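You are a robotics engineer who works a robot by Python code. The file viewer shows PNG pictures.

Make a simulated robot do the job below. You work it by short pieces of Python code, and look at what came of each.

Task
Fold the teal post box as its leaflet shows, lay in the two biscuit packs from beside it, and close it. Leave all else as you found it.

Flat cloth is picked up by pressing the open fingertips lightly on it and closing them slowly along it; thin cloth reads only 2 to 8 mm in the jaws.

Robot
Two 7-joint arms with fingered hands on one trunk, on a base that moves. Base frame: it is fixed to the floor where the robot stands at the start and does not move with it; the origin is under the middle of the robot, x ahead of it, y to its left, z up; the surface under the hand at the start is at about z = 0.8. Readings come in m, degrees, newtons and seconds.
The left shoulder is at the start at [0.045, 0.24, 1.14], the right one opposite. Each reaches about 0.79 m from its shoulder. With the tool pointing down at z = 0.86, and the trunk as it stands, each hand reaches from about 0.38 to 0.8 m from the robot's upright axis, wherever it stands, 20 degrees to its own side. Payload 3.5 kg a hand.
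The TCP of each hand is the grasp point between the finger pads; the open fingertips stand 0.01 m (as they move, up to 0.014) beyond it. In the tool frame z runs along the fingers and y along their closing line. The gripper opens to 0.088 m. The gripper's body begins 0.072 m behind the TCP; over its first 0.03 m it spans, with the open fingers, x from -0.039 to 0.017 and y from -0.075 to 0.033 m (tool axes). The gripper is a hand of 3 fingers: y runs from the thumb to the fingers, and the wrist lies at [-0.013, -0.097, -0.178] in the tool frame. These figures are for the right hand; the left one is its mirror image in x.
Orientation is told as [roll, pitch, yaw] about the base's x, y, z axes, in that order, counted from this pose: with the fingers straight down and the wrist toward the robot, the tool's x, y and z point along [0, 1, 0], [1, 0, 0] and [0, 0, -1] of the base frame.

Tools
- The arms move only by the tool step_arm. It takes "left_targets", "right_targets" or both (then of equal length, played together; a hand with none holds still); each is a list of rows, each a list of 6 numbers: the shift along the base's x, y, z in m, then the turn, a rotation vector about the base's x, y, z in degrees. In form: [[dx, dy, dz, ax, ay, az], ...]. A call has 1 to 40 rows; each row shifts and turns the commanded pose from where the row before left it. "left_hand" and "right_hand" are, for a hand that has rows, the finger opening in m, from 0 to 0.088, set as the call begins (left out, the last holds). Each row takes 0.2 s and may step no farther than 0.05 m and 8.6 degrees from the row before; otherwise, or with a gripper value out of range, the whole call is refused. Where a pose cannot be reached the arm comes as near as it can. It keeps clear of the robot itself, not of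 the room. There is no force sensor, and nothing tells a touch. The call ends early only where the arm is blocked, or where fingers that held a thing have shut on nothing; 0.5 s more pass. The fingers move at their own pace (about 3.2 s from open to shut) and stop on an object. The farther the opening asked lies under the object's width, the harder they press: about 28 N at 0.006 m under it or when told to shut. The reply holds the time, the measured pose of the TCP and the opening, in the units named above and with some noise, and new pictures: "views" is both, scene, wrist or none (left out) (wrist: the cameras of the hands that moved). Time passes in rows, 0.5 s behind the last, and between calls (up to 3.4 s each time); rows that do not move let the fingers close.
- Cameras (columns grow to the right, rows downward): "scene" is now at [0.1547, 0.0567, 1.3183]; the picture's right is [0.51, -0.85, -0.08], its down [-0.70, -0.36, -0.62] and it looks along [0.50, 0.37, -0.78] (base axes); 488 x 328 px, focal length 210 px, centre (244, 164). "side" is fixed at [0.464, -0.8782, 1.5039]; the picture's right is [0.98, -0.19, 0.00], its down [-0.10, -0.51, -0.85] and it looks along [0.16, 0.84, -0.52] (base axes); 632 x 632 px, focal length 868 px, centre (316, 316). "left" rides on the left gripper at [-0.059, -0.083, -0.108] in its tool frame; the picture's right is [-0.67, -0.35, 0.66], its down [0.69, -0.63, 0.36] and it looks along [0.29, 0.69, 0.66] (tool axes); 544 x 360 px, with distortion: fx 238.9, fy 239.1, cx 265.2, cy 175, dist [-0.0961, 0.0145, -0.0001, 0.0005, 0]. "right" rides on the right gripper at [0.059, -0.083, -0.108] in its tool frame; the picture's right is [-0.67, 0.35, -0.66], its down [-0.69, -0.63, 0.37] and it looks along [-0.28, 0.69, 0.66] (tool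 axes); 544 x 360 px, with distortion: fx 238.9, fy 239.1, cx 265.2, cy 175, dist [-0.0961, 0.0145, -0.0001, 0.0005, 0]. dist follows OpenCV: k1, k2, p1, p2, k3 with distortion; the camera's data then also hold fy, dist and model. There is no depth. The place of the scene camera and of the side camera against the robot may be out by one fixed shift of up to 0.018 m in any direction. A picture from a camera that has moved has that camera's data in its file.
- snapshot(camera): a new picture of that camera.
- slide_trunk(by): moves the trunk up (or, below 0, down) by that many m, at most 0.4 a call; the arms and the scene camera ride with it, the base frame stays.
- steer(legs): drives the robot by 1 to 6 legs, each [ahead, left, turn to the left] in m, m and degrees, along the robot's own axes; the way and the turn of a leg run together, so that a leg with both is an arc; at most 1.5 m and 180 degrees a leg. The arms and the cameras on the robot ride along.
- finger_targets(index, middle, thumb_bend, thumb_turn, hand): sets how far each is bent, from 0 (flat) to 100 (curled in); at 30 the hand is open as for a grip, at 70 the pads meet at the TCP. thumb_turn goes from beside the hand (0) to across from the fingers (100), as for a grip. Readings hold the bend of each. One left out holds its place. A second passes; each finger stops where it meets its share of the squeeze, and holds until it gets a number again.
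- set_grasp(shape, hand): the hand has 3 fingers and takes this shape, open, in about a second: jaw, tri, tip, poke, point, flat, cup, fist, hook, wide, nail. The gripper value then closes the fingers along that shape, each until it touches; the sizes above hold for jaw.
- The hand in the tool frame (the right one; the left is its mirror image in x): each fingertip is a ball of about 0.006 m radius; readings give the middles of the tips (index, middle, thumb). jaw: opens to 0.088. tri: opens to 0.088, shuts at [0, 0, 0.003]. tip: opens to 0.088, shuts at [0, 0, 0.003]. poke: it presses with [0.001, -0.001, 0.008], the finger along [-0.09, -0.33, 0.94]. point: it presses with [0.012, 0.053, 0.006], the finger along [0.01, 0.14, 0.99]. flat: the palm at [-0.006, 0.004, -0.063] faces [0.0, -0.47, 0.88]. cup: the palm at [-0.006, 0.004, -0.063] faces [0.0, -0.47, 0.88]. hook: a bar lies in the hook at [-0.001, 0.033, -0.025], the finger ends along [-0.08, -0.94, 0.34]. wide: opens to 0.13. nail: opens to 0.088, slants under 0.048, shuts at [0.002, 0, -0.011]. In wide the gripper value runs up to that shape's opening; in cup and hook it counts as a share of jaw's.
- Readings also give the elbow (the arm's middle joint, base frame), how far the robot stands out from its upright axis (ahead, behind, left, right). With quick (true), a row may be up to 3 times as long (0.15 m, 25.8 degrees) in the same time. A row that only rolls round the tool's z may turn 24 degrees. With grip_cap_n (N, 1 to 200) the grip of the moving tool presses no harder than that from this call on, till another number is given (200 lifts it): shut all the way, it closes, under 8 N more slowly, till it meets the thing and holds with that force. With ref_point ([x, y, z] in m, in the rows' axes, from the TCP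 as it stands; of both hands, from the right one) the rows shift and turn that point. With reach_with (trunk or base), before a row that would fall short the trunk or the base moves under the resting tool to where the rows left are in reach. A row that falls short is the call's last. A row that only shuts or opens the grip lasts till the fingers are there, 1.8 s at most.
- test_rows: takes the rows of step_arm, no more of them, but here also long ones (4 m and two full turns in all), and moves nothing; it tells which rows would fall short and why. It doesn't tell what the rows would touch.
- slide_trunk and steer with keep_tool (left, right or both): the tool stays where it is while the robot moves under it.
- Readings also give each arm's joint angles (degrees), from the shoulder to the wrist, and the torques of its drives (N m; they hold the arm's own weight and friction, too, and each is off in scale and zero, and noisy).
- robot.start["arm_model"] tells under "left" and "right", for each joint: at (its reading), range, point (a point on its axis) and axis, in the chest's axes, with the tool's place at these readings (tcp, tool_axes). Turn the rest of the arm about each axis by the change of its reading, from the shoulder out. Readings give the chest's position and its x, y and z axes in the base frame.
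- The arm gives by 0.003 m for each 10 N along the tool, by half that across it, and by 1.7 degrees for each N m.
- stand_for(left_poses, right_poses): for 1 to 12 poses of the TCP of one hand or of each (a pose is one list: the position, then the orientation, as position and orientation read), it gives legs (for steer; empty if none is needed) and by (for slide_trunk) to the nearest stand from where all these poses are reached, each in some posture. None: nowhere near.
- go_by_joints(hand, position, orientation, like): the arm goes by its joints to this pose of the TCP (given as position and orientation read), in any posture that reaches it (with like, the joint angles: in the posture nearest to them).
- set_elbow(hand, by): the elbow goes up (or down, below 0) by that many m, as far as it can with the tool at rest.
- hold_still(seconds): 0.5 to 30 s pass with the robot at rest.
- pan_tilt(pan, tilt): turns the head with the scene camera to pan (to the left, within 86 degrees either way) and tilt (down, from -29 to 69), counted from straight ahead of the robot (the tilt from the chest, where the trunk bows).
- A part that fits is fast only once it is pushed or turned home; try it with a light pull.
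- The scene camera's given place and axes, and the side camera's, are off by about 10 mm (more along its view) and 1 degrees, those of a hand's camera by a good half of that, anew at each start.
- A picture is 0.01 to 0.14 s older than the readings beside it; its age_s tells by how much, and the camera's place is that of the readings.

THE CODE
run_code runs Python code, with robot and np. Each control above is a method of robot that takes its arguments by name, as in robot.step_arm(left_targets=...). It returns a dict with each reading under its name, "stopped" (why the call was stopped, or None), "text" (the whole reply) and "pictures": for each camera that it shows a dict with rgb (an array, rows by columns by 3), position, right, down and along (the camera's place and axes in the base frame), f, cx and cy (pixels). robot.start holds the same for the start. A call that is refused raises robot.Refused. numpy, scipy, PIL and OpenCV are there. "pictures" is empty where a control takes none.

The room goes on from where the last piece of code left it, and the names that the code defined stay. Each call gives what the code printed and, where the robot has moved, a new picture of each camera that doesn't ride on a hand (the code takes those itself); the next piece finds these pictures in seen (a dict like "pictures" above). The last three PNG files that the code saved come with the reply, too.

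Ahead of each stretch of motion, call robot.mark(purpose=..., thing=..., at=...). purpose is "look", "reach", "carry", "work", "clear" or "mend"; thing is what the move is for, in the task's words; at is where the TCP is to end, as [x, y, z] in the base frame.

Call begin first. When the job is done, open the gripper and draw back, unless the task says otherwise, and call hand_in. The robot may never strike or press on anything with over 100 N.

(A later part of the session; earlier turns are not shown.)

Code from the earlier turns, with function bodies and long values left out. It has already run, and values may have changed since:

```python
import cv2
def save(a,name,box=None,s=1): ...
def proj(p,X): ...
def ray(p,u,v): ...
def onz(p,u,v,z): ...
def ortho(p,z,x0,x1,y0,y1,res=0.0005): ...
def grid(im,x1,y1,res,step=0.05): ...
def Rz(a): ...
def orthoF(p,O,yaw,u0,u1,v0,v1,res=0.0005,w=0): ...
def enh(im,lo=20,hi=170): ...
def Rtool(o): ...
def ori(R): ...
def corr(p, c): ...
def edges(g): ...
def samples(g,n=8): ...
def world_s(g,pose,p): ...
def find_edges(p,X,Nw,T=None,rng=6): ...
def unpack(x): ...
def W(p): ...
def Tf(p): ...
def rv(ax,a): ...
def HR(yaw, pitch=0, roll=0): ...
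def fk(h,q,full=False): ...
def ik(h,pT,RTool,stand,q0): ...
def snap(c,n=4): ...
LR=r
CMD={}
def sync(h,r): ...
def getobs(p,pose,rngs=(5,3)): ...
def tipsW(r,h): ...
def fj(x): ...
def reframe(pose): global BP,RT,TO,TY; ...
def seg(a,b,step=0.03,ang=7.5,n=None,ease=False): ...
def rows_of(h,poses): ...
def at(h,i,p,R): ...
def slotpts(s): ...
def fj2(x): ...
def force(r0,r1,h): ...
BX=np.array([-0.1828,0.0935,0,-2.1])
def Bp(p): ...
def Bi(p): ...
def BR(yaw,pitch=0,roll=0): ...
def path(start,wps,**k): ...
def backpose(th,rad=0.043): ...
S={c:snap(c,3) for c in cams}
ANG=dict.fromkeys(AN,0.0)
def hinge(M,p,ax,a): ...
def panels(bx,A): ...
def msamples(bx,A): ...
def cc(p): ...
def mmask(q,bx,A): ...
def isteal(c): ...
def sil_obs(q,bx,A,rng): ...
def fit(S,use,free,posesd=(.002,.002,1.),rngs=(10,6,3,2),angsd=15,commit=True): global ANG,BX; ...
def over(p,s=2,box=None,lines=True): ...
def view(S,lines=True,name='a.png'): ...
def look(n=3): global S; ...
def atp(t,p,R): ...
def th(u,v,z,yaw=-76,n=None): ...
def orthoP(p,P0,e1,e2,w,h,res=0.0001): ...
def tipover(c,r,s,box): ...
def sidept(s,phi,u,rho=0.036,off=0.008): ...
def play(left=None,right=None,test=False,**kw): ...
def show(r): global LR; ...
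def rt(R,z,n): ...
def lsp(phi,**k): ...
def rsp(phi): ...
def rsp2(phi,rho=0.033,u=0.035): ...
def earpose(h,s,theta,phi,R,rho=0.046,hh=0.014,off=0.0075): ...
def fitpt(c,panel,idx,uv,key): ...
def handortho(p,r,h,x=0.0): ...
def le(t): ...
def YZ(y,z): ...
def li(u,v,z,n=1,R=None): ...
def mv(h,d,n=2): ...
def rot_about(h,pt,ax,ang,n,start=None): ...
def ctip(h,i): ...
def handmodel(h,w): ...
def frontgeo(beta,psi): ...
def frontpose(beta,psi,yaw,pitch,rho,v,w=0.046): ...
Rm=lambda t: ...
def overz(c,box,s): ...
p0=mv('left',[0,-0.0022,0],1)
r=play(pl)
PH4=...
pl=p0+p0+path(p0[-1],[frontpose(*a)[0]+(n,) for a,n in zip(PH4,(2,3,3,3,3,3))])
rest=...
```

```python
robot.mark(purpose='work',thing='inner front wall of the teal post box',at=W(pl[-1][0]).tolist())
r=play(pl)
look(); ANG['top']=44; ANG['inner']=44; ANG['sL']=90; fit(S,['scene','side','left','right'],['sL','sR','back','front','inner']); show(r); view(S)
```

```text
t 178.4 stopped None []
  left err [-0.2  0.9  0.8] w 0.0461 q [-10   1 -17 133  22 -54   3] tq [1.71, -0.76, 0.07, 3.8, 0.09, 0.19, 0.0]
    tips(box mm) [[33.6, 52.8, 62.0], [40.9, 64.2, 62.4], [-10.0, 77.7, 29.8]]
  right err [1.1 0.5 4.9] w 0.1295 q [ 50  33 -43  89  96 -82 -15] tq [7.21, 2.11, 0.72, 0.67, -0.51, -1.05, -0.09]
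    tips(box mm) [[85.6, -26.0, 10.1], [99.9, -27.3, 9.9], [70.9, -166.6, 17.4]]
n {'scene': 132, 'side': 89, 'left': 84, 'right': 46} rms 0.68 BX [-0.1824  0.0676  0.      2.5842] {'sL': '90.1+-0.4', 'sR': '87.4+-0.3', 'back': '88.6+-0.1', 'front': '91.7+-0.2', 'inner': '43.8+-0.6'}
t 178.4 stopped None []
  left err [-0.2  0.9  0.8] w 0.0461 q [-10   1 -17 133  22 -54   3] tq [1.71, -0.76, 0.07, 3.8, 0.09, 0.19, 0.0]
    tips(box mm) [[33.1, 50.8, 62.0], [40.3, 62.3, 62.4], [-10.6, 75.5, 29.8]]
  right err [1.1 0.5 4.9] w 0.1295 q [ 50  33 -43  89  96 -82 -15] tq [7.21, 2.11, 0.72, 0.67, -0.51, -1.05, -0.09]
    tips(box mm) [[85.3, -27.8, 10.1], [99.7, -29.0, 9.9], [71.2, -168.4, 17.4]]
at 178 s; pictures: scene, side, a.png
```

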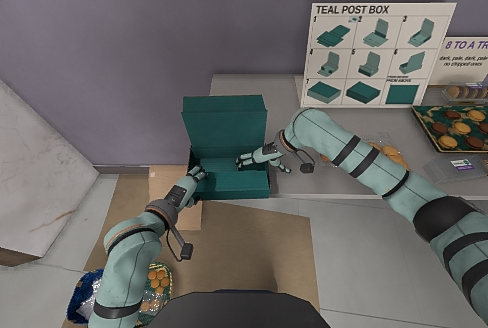

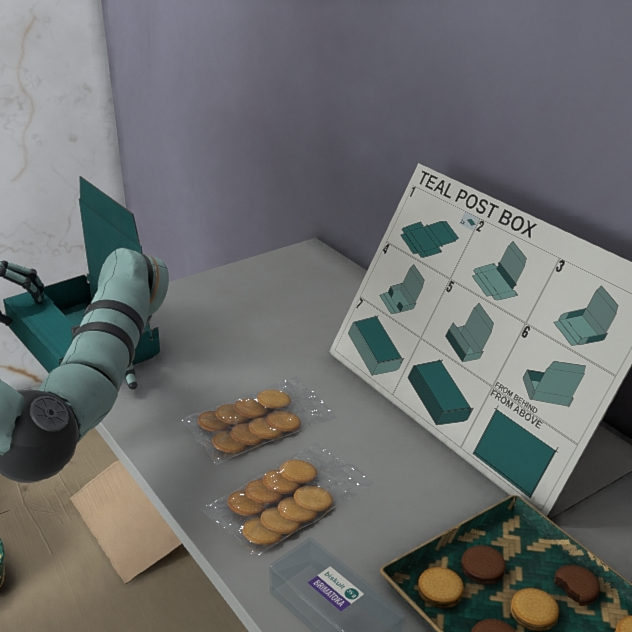

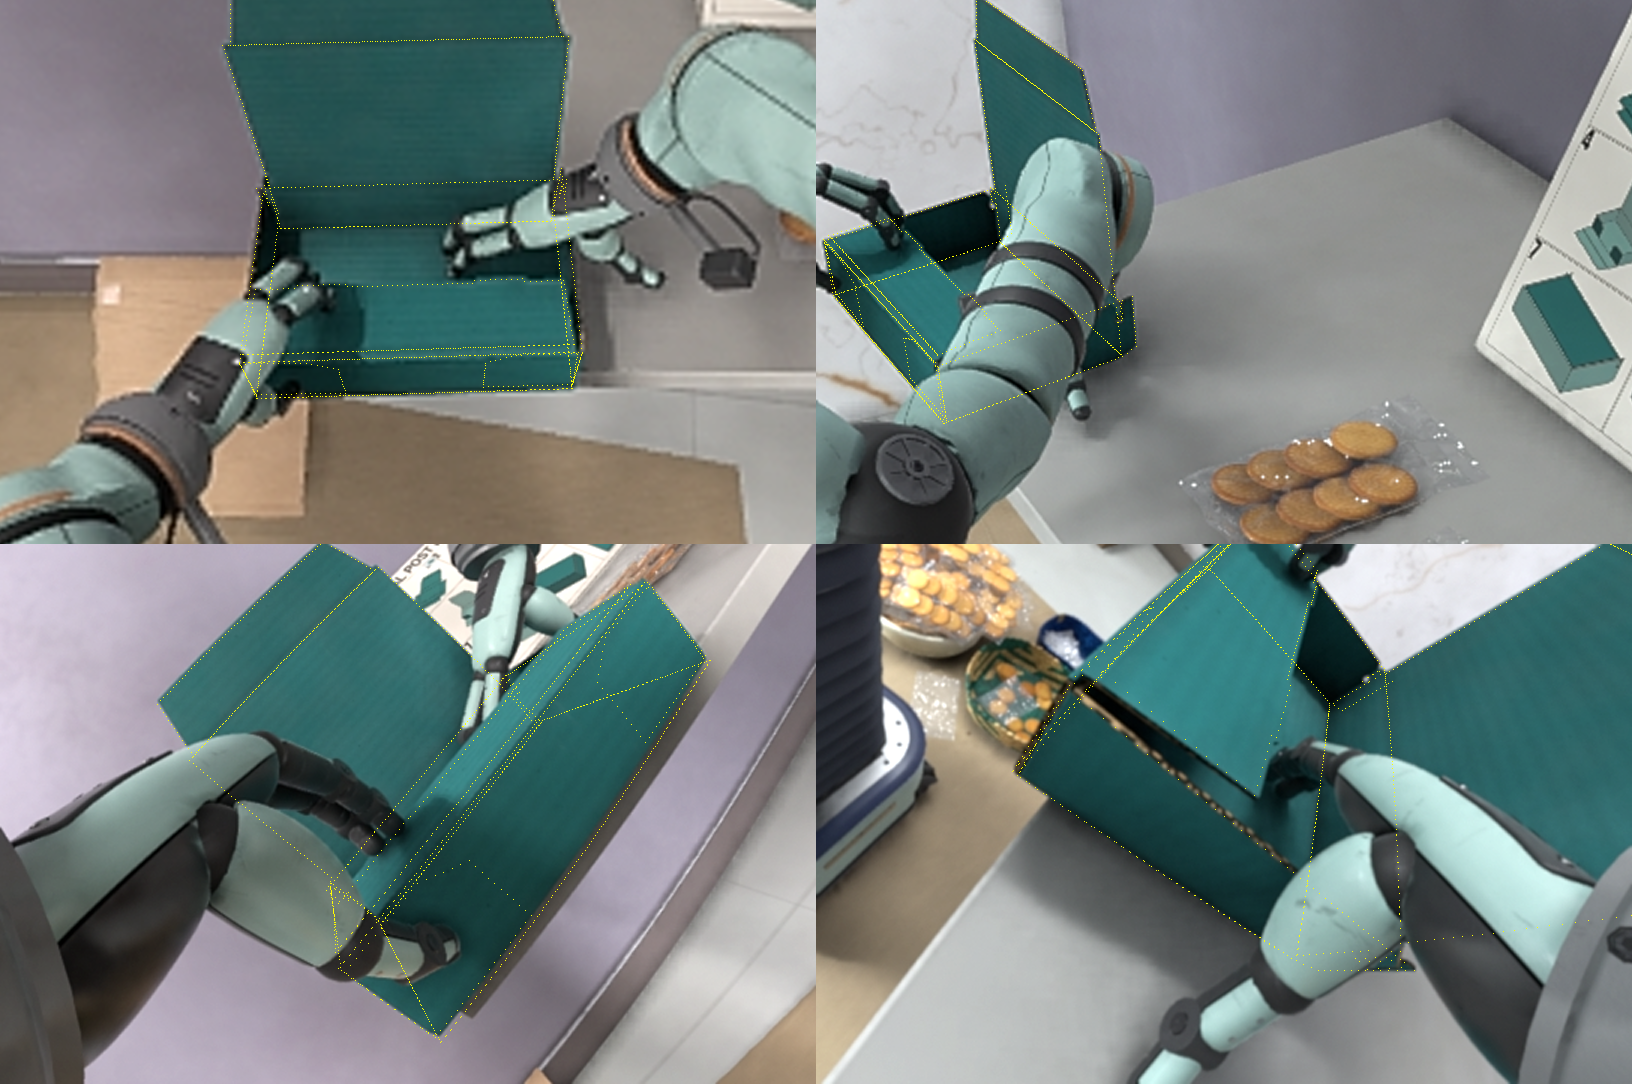

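```python
def pinchpose(psi,yaw,rho,w,v=0.056,gap=0.0003,beta=91):
    f=lambda p:frontpose(beta,psi,yaw,p,rho,v,w)[1]-gap
    ps=np.arange(60,-10,-1.); fs=[f(p) for p in ps]; k=next((i for i,x in enumerate(fs) if x>0),int(np.argmax(fs)))
    q,g,tip,th_=frontpose(beta,psi,yaw,ps[k],rho,v,w); print(psi,w,'pitch',ps[k],'gap',round(g,4),tip.round(3),th_.round(3),'tcp',Bi(q[0]).round(3)); return q
for a in ((100,-22,.032,.040),(112,-20,.031,.034),(125,-18,.030,.029),(138,-15,.030,.024),(150,-12,.030,.019),(162,-9,.031,.014),(172,-6,.032,.010)): pinchpose(*a)
```

```text
100 0.04 pitch 26.0 gap 0.0003 [0.036 0.056 0.055] [-0.009  0.072  0.032] tcp [0.012 0.063 0.046]
112 0.034 pitch 12.0 gap 0.0003 [0.035 0.056 0.049] [-0.008  0.07   0.039] tcp [0.012 0.062 0.047]
125 0.029 pitch -1.0 gap -0.0007 [0.033 0.056 0.042] [-0.007  0.067  0.043] tcp [0.013 0.06  0.045]
138 0.024 pitch -1.0 gap -0.0021 [0.03  0.056 0.035] [-0.006  0.064  0.036] tcp [0.012 0.059 0.039]
150 0.019 pitch -1.0 gap -0.0026 [0.026 0.056 0.03 ] [-0.006  0.061  0.03 ] tcp [0.01  0.057 0.033]
162 0.014 pitch -1.0 gap -0.0025 [0.021 0.056 0.024] [-0.006  0.058  0.024] tcp [0.008 0.056 0.027]
172 0.01 pitch -1.0 gap -0.0012 [0.016 0.056 0.02 ] [-0.007  0.056  0.02 ] tcp [0.005 0.055 0.023]
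at 178 s; pictures: none, as the robot has not moved
```

```python
a=pinchpose(115,-20,.031,.037); b=pinchpose(138,-15,.030,.029)
r=play(seg(CMD['left'],a,n=4),left_hand=0.037)
r=play(seg(CMD['left'],b,n=3),left_hand=0.029); print(r['left_fingertips'])
look(); ANG['top']=69; ANG['inner']=69; fit(S,['scene','side','left','right'],['sL','sR','back','front']); show(r); view(S)
```

```text
115 0.037 pitch 23.0 gap 0.0003 [0.035 0.056 0.047] [-0.009  0.07   0.028] tcp [0.012 0.062 0.04 ]
138 0.029 pitch 18.0 gap 0.0004 [0.03  0.056 0.035] [-0.009  0.064  0.022] tcp [0.01  0.059 0.032]
t 179.7 stopped None []
  left err [-0.3  2.1  0.3] w 0.0352 q [ -4  -1 -19 134  18 -72  17] tq [3.29, -1.73, -0.38, 3.81, 0.32, 0.25, 0.08]
    tips(box mm) [[31.0, 51.9, 46.6], [35.2, 65.1, 46.5], [-7.9, 71.1, 29.9]]
  right err [0.9 0.5 5. ] w 0.1295 q [ 50  33 -43  89  96 -82 -15] tq [7.13, 1.96, 0.6, 0.67, -0.57, -1.0, -0.13]
    tips(box mm) [[85.1, -27.8, 10.3], [99.3, -29.9, 8.4], [70.9, -168.4, 17.4]]
t 180.8 stopped None []
  left err [-0.5  1.1  2.9] w 0.0319 q [ -2  -2 -22 132  12 -81  27] tq [3.17, -1.46, -0.61, 2.29, 0.34, 0.12, 0.0]
    tips(box mm) [[26.0, 50.6, 39.1], [31.6, 64.4, 39.1], [-9.2, 64.8, 26.7]]
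  right err [0.9 0.4 5.1] w 0.1295 q [ 50  33 -43  89  96 -82 -15] tq [7.2, 1.59, 0.39, 0.25, -0.72, -1.18, -0.16]
    tips(box mm) [[85.3, -27.9, 10.4], [99.4, -30.0, 8.5], [70.9, -168.5, 17.5]]
[[-0.0052, 0.0194, 0.0016], [0.0096, 0.0212, 0.0022], [-0.0005, -0.0203, 0.0017]]
n {'scene': 121, 'side': 81, 'left': 64, 'right': 41} rms 0.63 BX [-0.183   0.0675  0.      2.5829] {'sL': '90.4+-0.3', 'sR': '90.5+-0.3', 'back': '88.5+-0.1', 'front': '92.2+-0.2'}
t 180.8 stopped None []
  left err [-0.5  1.1  2.9] w 0.0319 q [ -2  -2 -22 132  12 -81  27] tq [3.17, -1.46, -0.61, 2.29, 0.34, 0.12, 0.0]
    tips(box mm) [[26.7, 50.7, 39.1], [32.3, 64.5, 39.1], [-8.6, 64.9, 26.7]]
  right err [0.9 0.4 5.1] w 0.1295 q [ 50  33 -43  89  96 -82 -15] tq [7.2, 1.59, 0.39, 0.25, -0.72, -1.18, -0.16]
    tips(box mm) [[85.9, -27.8, 10.4], [100.1, -29.9, 8.5], [71.5, -168.4, 17.5]]
at 181 s; pictures: scene, side, a.png
```

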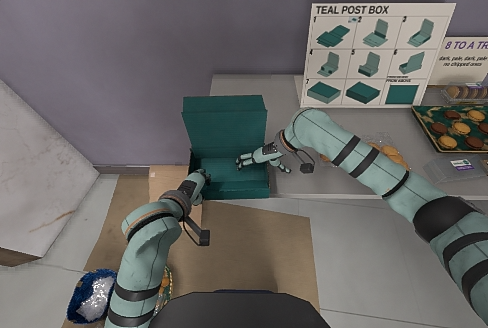

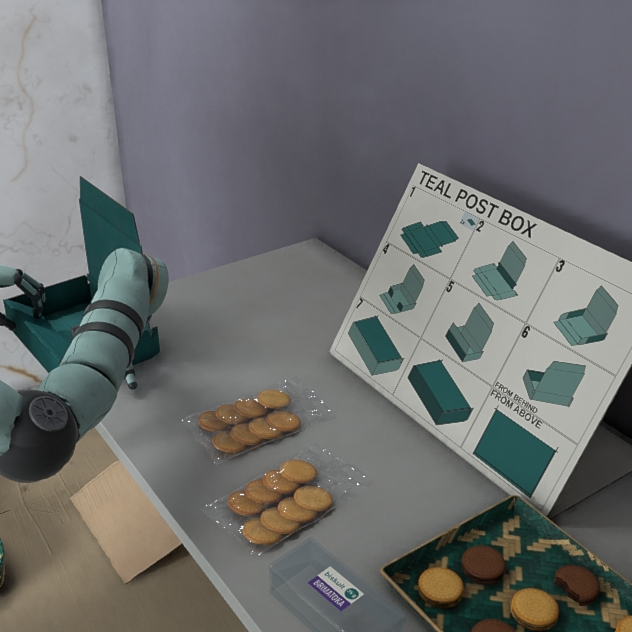

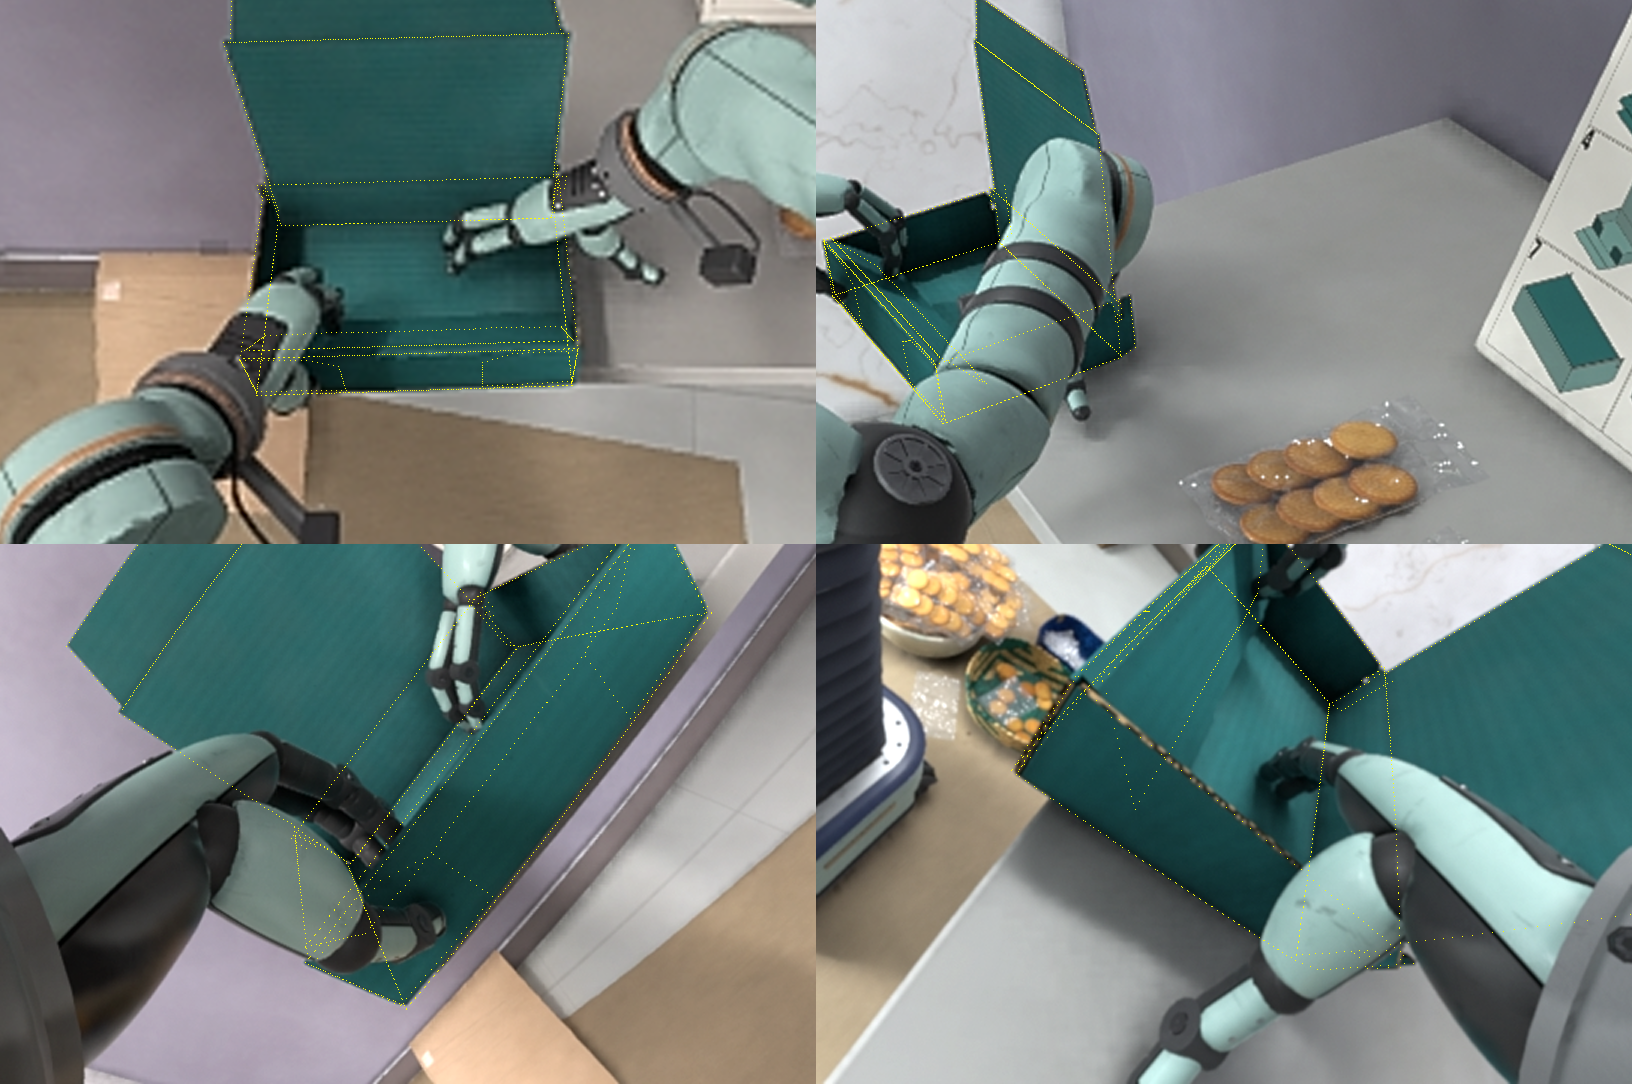

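```python
import inspect
S=look(1)
print(BX,ANG)
view(S)
for h in CMD: print(h,Bi(CMD[h][0]))
```

```text
[-0.18303785  0.06748237  0.          2.58292976] {'back': np.float64(88.47090730167), 'lid': np.float64(0.8044754146283861), 'flap': np.float64(0.14429053853323673), 'sL': np.float64(90.35574771296226), 'sR': np.float64(90.5223193245397), 'eL': 89, 'eR': 89, 'front': np.float64(92.19553453719038), 'top': 69, 'inner': 69}
right [ 0.08032456 -0.09883695 -0.0043325 ]
left [0.01017208 0.05947194 0.03178303]
at 181 s; pictures: a.png
```

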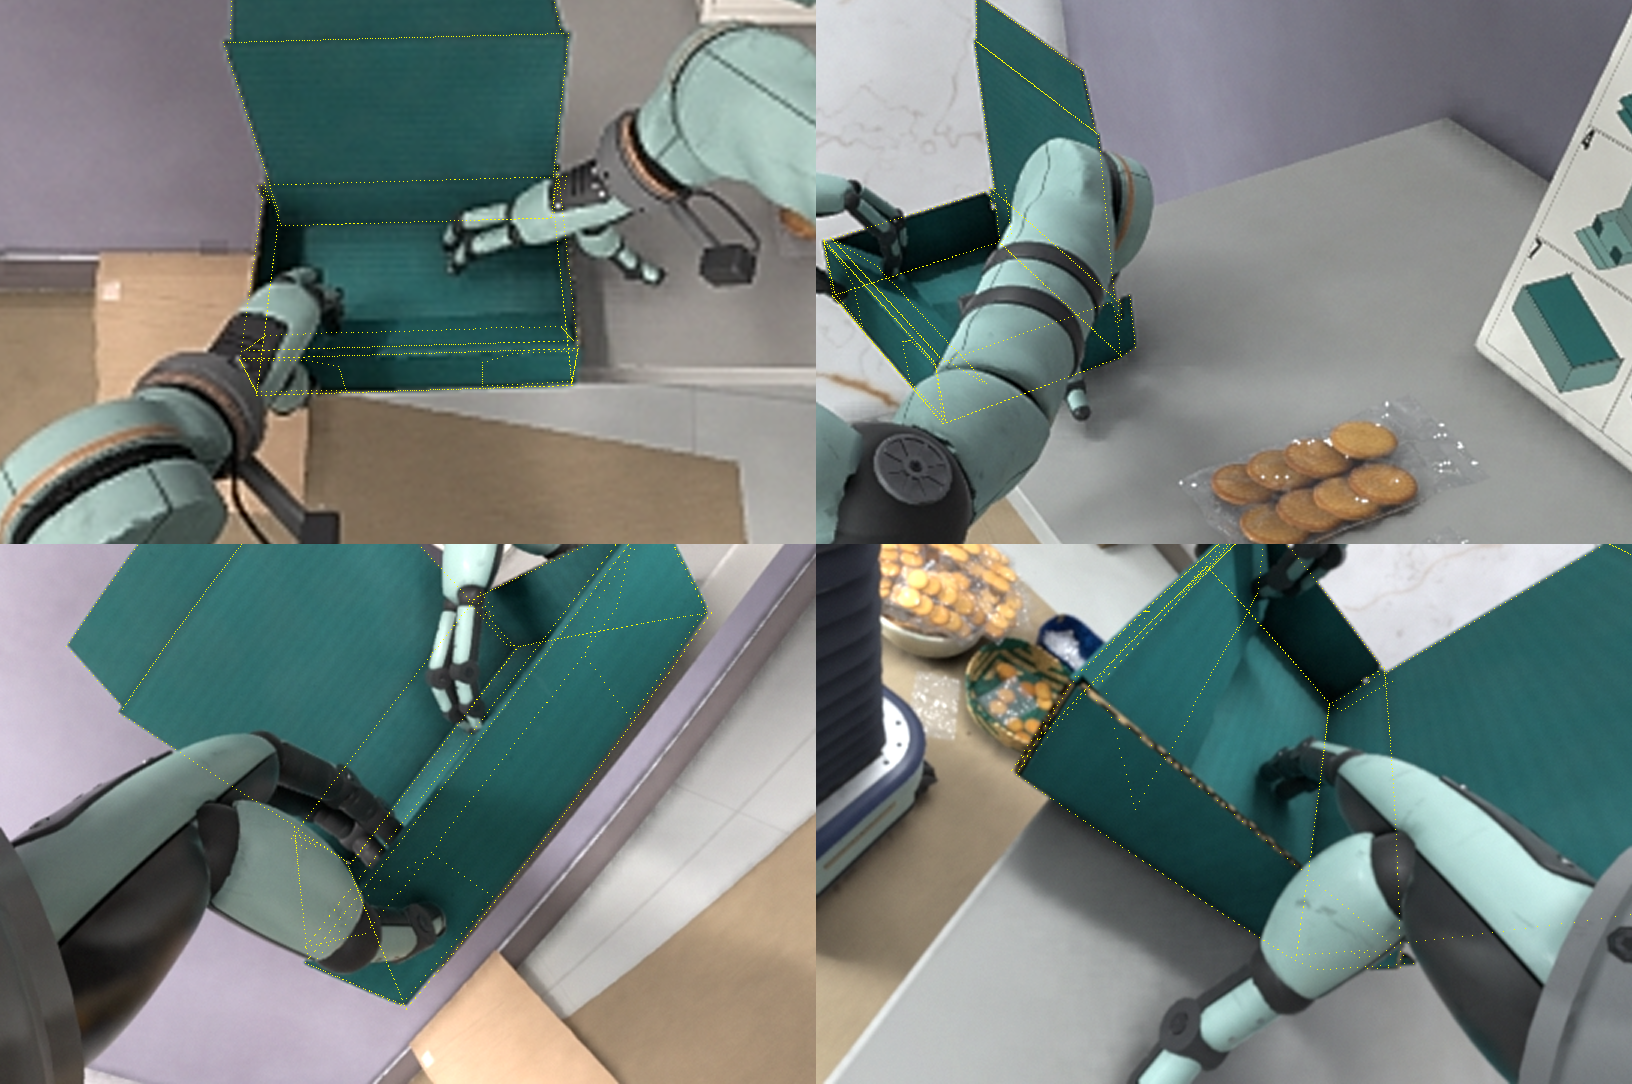

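```python
p1=pinchpose(150,-12,.030,.023); p2=pinchpose(162,-9,.031,.017); p3=pinchpose(172,-6,.032,.012)
robot.mark(purpose='work',thing='inner front wall of the post box',at=W(p3[0]).tolist())
r0=LR
r=play(left=seg(CMD['left'],p1,n=3),left_hand=0.023)
r=play(left=seg(CMD['left'],p2,n=3),left_hand=0.017)
print(force(r0,r,'left'))
S=look(2); view(S)
```

```text
150 0.023 pitch 11.0 gap 0.0004 [0.026 0.056 0.03 ] [-0.009  0.061  0.023] tcp [0.008 0.058 0.029]
162 0.017 pitch 4.0 gap 0.0003 [0.021 0.056 0.024] [-0.009  0.059  0.022] tcp [0.006 0.056 0.026]
172 0.012 pitch 9.0 gap 0.0003 [0.016 0.056 0.02 ] [-0.009  0.057  0.016] tcp [0.003 0.055 0.021]
t 181.8 stopped None []
  left err [-0.8  1.3  2.4] w 0.0272 q [  2  -4 -22 131  14 -94  35] tq [3.69, -2.43, -0.91, 2.77, 0.33, 0.14, 0.07]
    tips(box mm) [[22.9, 49.8, 31.6], [27.2, 64.0, 33.6], [-8.9, 62.7, 26.2]]
  right err [1.  0.6 5.1] w 0.1295 q [ 50  33 -43  89  96 -82 -15] tq [6.67, 2.38, 0.8, 0.41, -0.67, -1.14, -0.1]
    tips(box mm) [[86.0, -27.6, 10.4], [100.2, -29.7, 8.4], [71.6, -168.2, 17.5]]
t 183.1 stopped None []
  left err [-1.3  0.8  1.9] w 0.0189 q [   6   -6  -22  129   18 -107   43] tq [4.88, -2.9, -1.01, 2.31, 0.36, 0.59, 0.11]
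    tips(box mm) [[16.0, 50.6, 26.2], [17.6, 64.1, 26.7], [-6.7, 60.0, 26.0]]
  right err [0.7 0.7 5.3] w 0.1295 q [ 50  33 -43  89  96 -82 -15] tq [7.29, 1.87, 0.6, 0.15, -0.64, -1.11, -0.13]
    tips(box mm) [[85.9, -27.5, 10.6], [100.0, -29.6, 8.7], [71.2, -168.1, 17.7]]
[ 3.  -1.4  0.6]
at 183 s; pictures: scene, side, a.png
```

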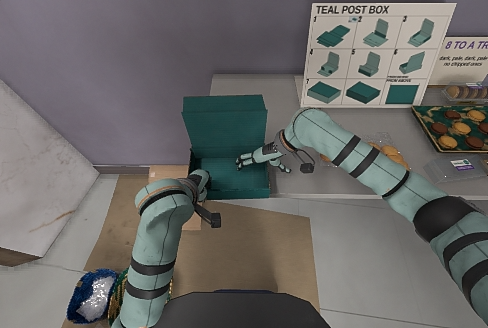

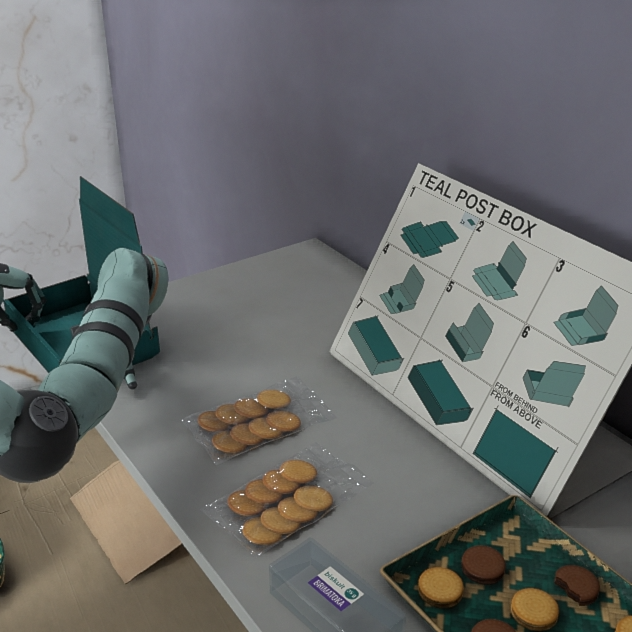

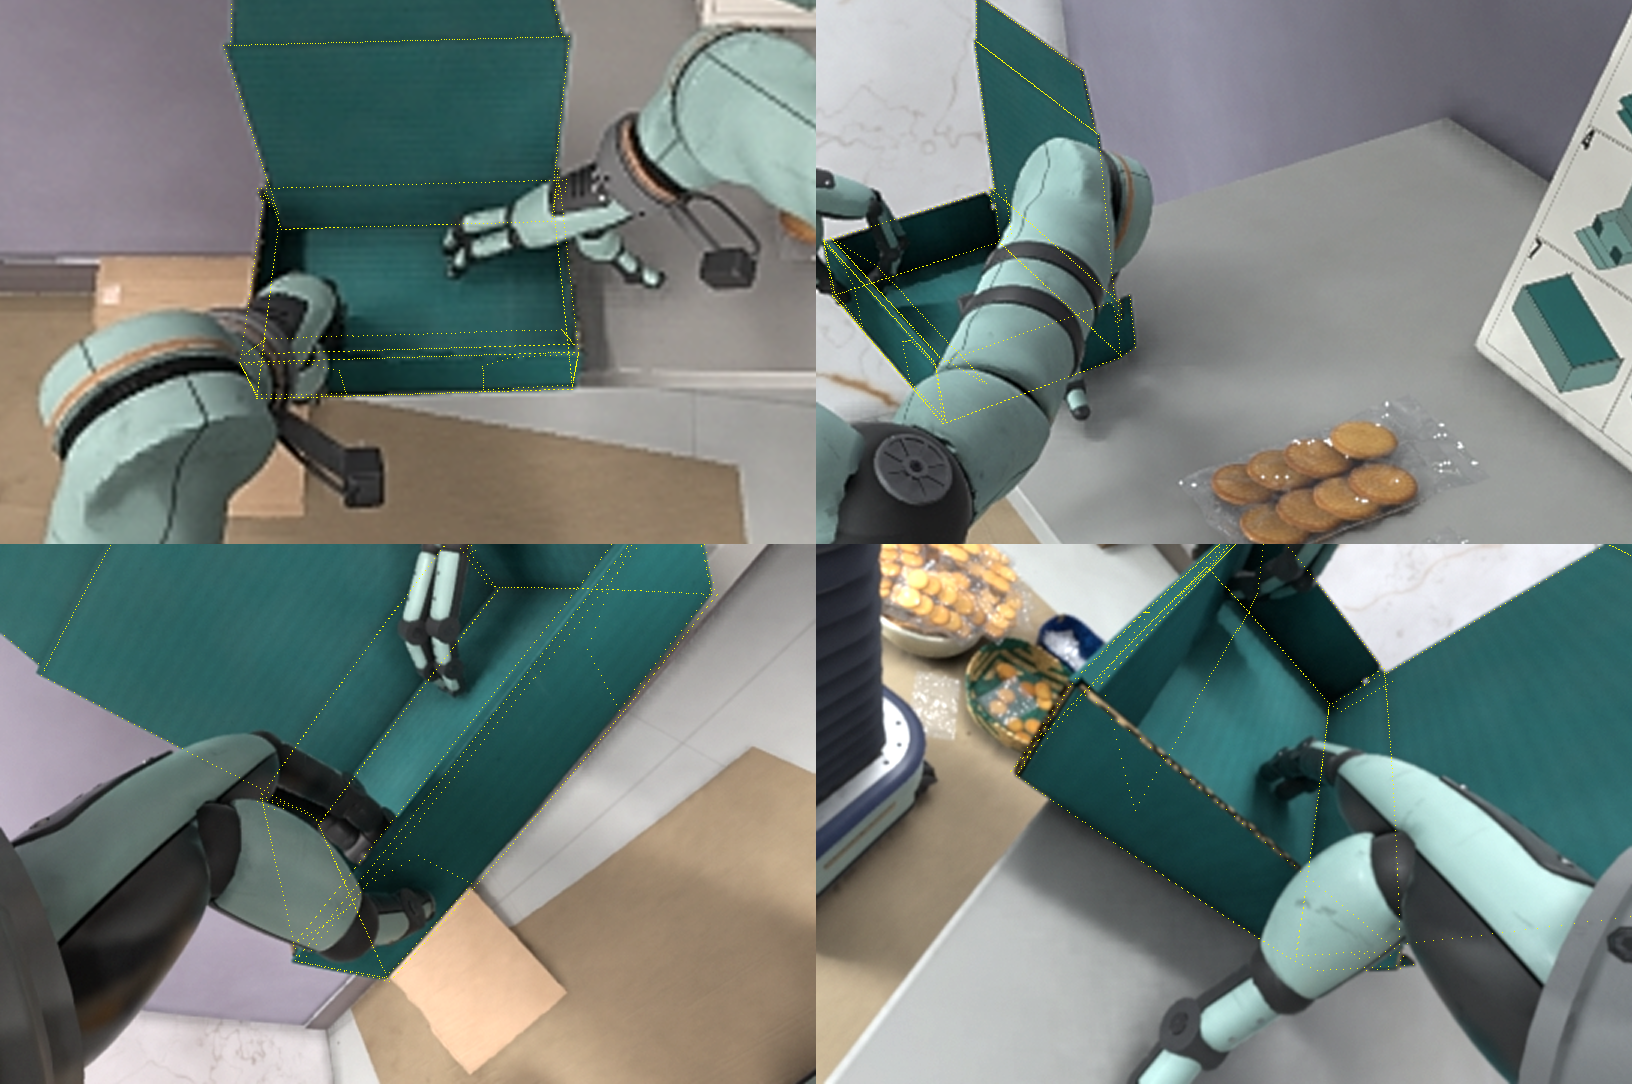

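```python
ANG['top']=ANG['inner']=83
S=look(4)
a=S['right']['f32'][0:170,130:400]
g=np.clip((a/110)**0.7*255,0,255).astype(np.uint8)
save(g,'b.png',None,5)
save(overz('right',(130,0,400,170),5),'a.png')
```

```text
at 183 s; pictures: b.png, a.png
```

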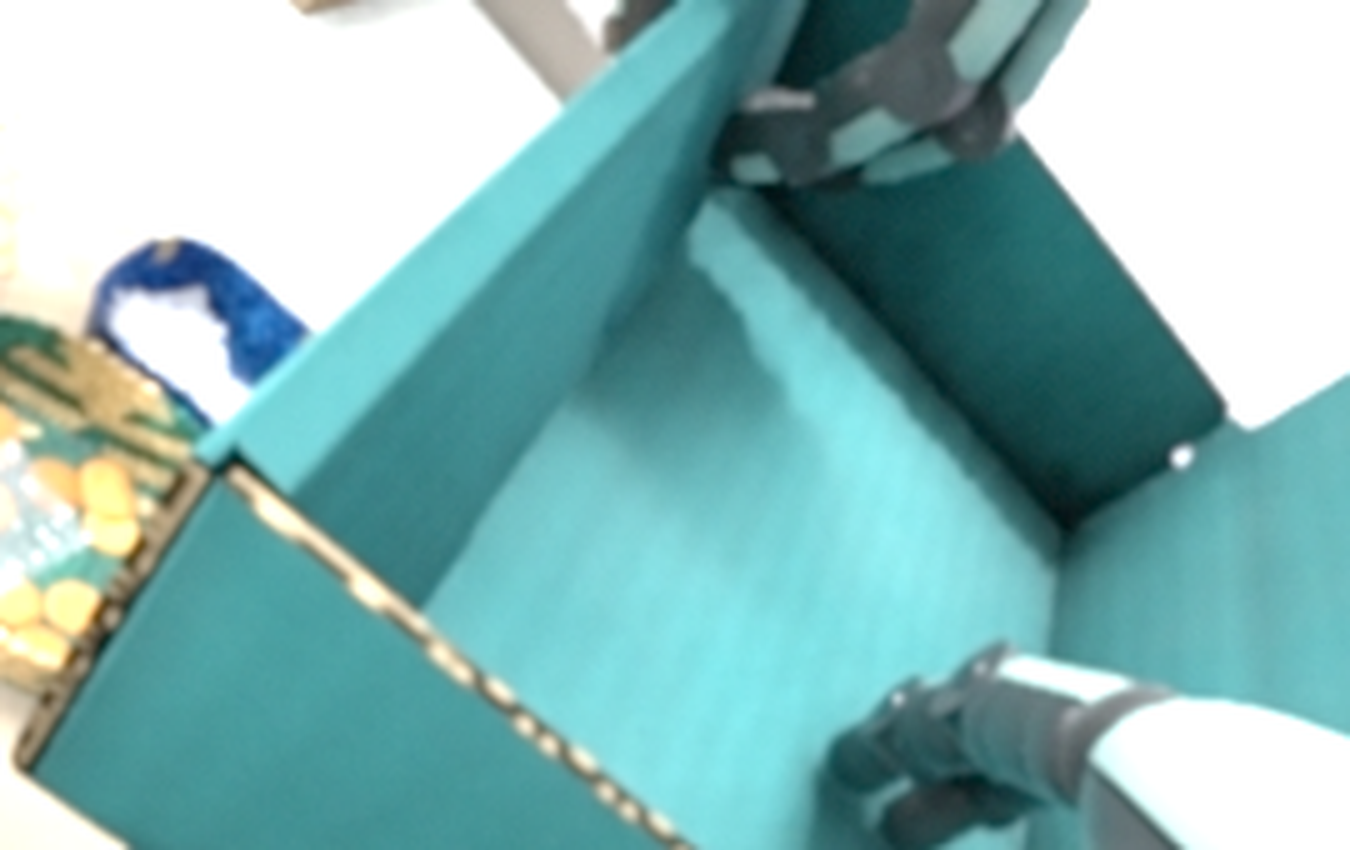

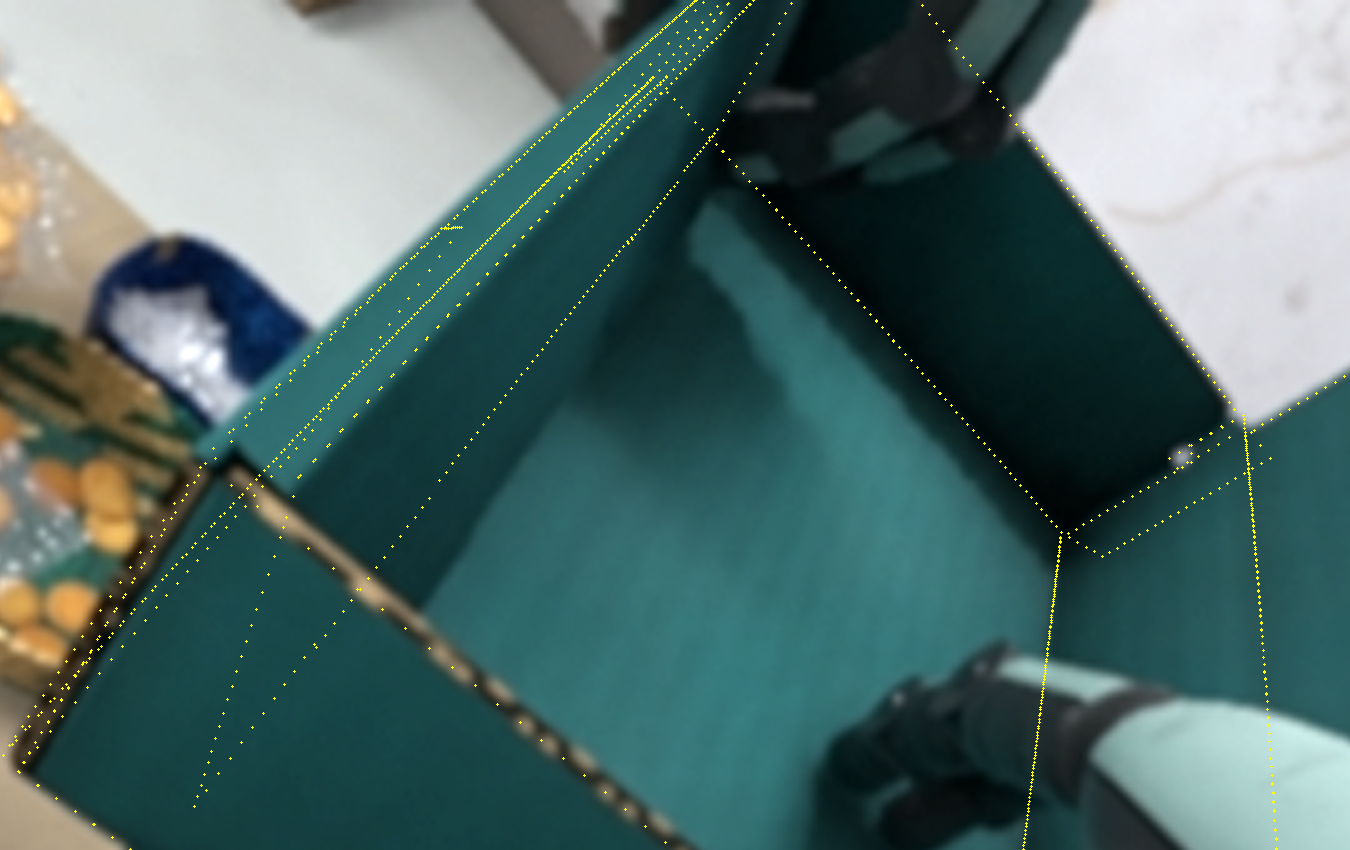

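```python
r0=LR
r=play(left=seg(CMD['left'],p3,n=3),left_hand=0.011)
print(force(r0,r,'left'), r['left_bend'])
ANG['top']=ANG['inner']=86
S=look(4)
def gam(c,box,s,name,m=110):
    a=S[c]['f32'][box[1]:box[3],box[0]:box[2]]
    save(np.clip((a/m)**0.7*255,0,255).astype(np.uint8),name,None,s)
gam('right',(130,0,400,170),5,'b.png')
save(overz('right',(130,0,400,170),5),'a.png')
```

```text
t 184.2 stopped None []
  left err [0.3 1.6 6. ] w 0.0149 q [   6    2  -28  130   13 -101   52] tq [1.13, -0.52, -0.81, -1.27, 0.98, -0.28, 0.07]
    tips(box mm) [[15.9, 52.4, 26.4], [16.9, 64.9, 27.1], [-5.5, 58.2, 24.1]]
  right err [ 1.6 -0.   5.6] w 0.1295 q [ 50  33 -43  89  96 -82 -15] tq [7.3, 1.75, 0.13, 0.33, -0.63, -1.27, -0.12]
    tips(box mm) [[86.7, -28.3, 10.9], [102.2, -28.9, 9.3], [72.1, -168.8, 18.0]]
[ -1.5  -0.1 -10.3] [65.0, 66.0, 64.0, 100.0]
at 184 s; pictures: scene, side, b.png, a.png
```

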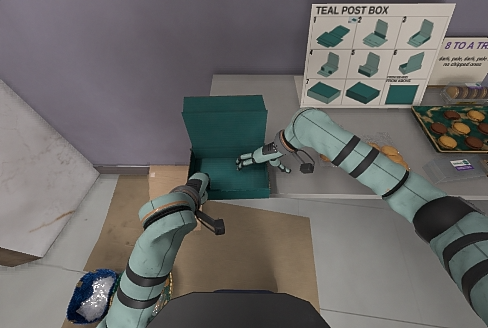

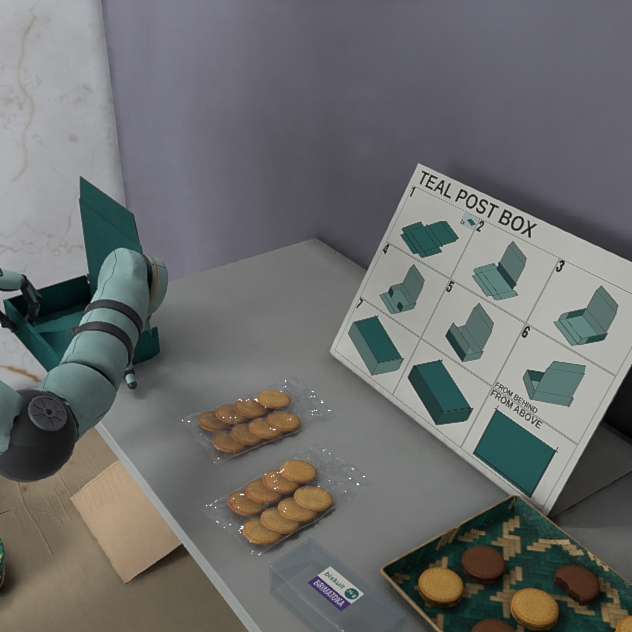

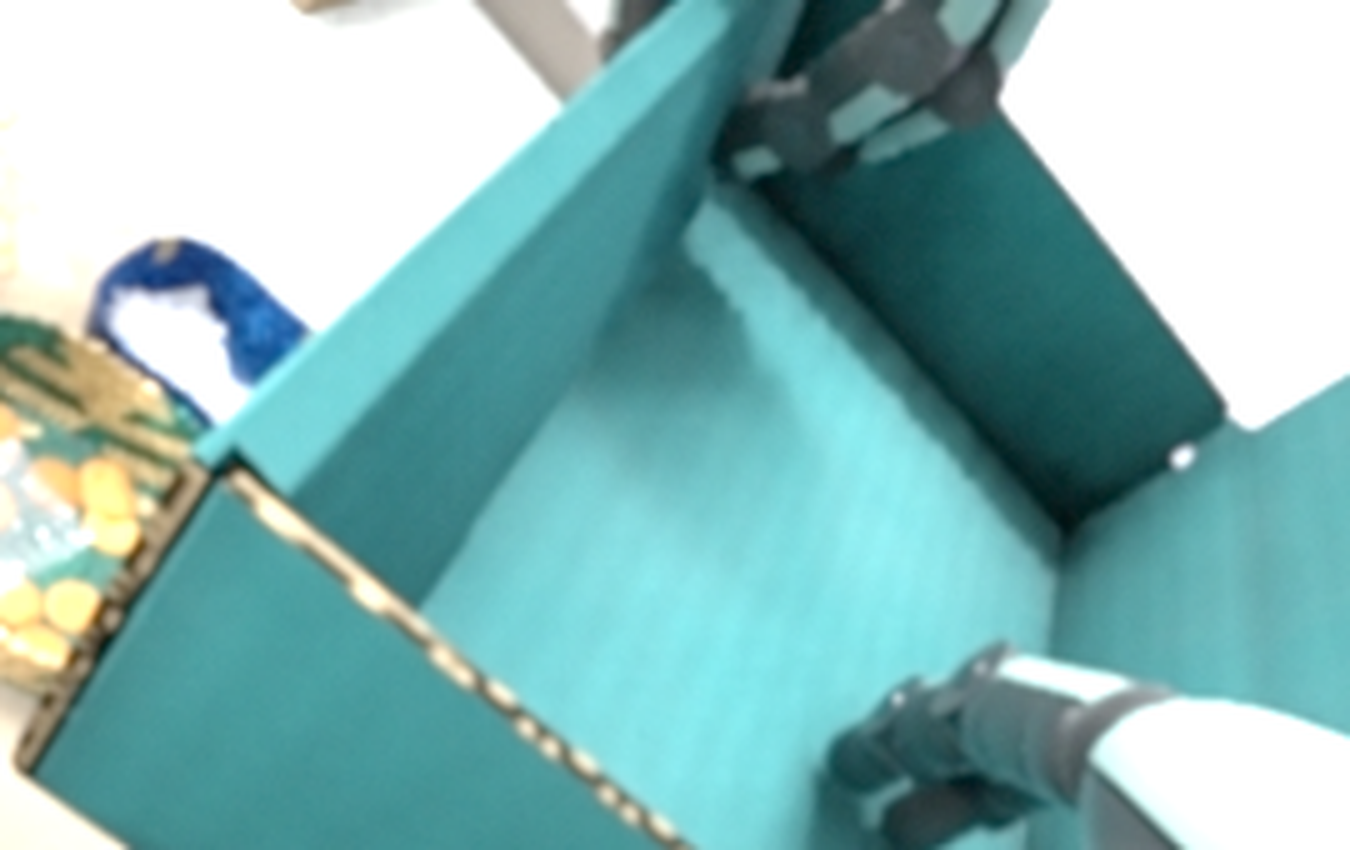

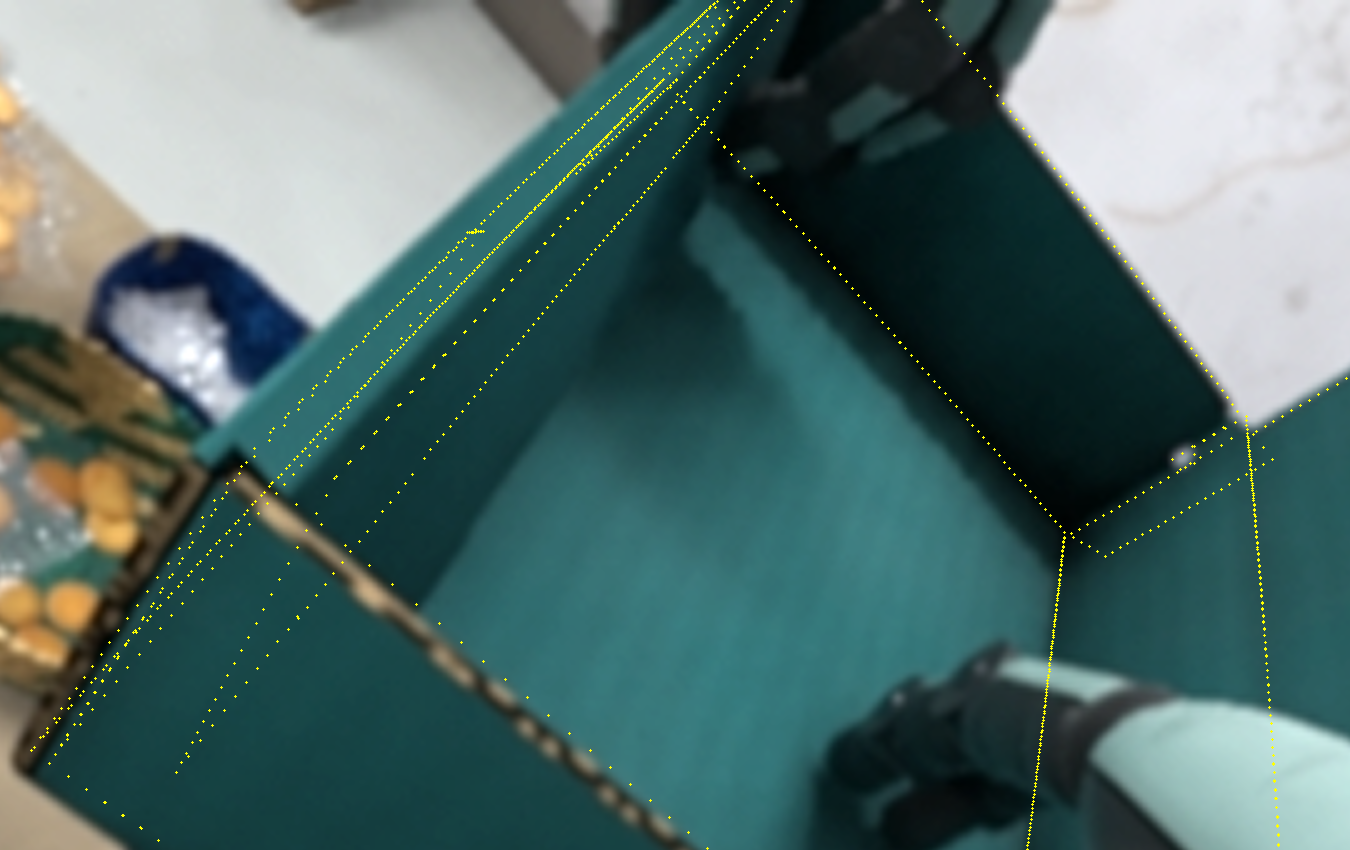

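```python
r0=LR
q=(CMD['left'][0]+Rz(BX[3])@np.array([0,0.001,0.0065]),BR(-4,9,0))
r=play(left=seg(CMD['left'],q,n=3),left_hand=0.007)
print(force(r0,r,'left'), r['left_bend'])
S=look(4)
gam('right',(130,0,400,170),5,'b.png')
view(S)
```

```text
t 185.3 stopped None []
  left err [-0.7  3.2  0.9] w 0.0132 q [   8    5  -30  131   14 -105   59] tq [5.89, -2.34, 0.58, 4.21, 0.19, 0.55, 0.06]
    tips(box mm) [[13.8, 52.2, 27.0], [14.4, 66.6, 29.3], [-6.4, 60.6, 25.5]]
  right err [ 2.2 -0.   5.6] w 0.1294 q [ 50  33 -43  89  96 -82 -15] tq [7.02, 2.14, 0.28, 0.85, -0.58, -1.2, -0.18]
    tips(box mm) [[87.3, -28.3, 11.0], [101.1, -29.5, 8.9], [72.6, -168.9, 17.9]]
[-0.3  1.1 15.3] [67.0, 68.0, 64.0, 100.0]
at 185 s; pictures: scene, side, b.png, a.png
```

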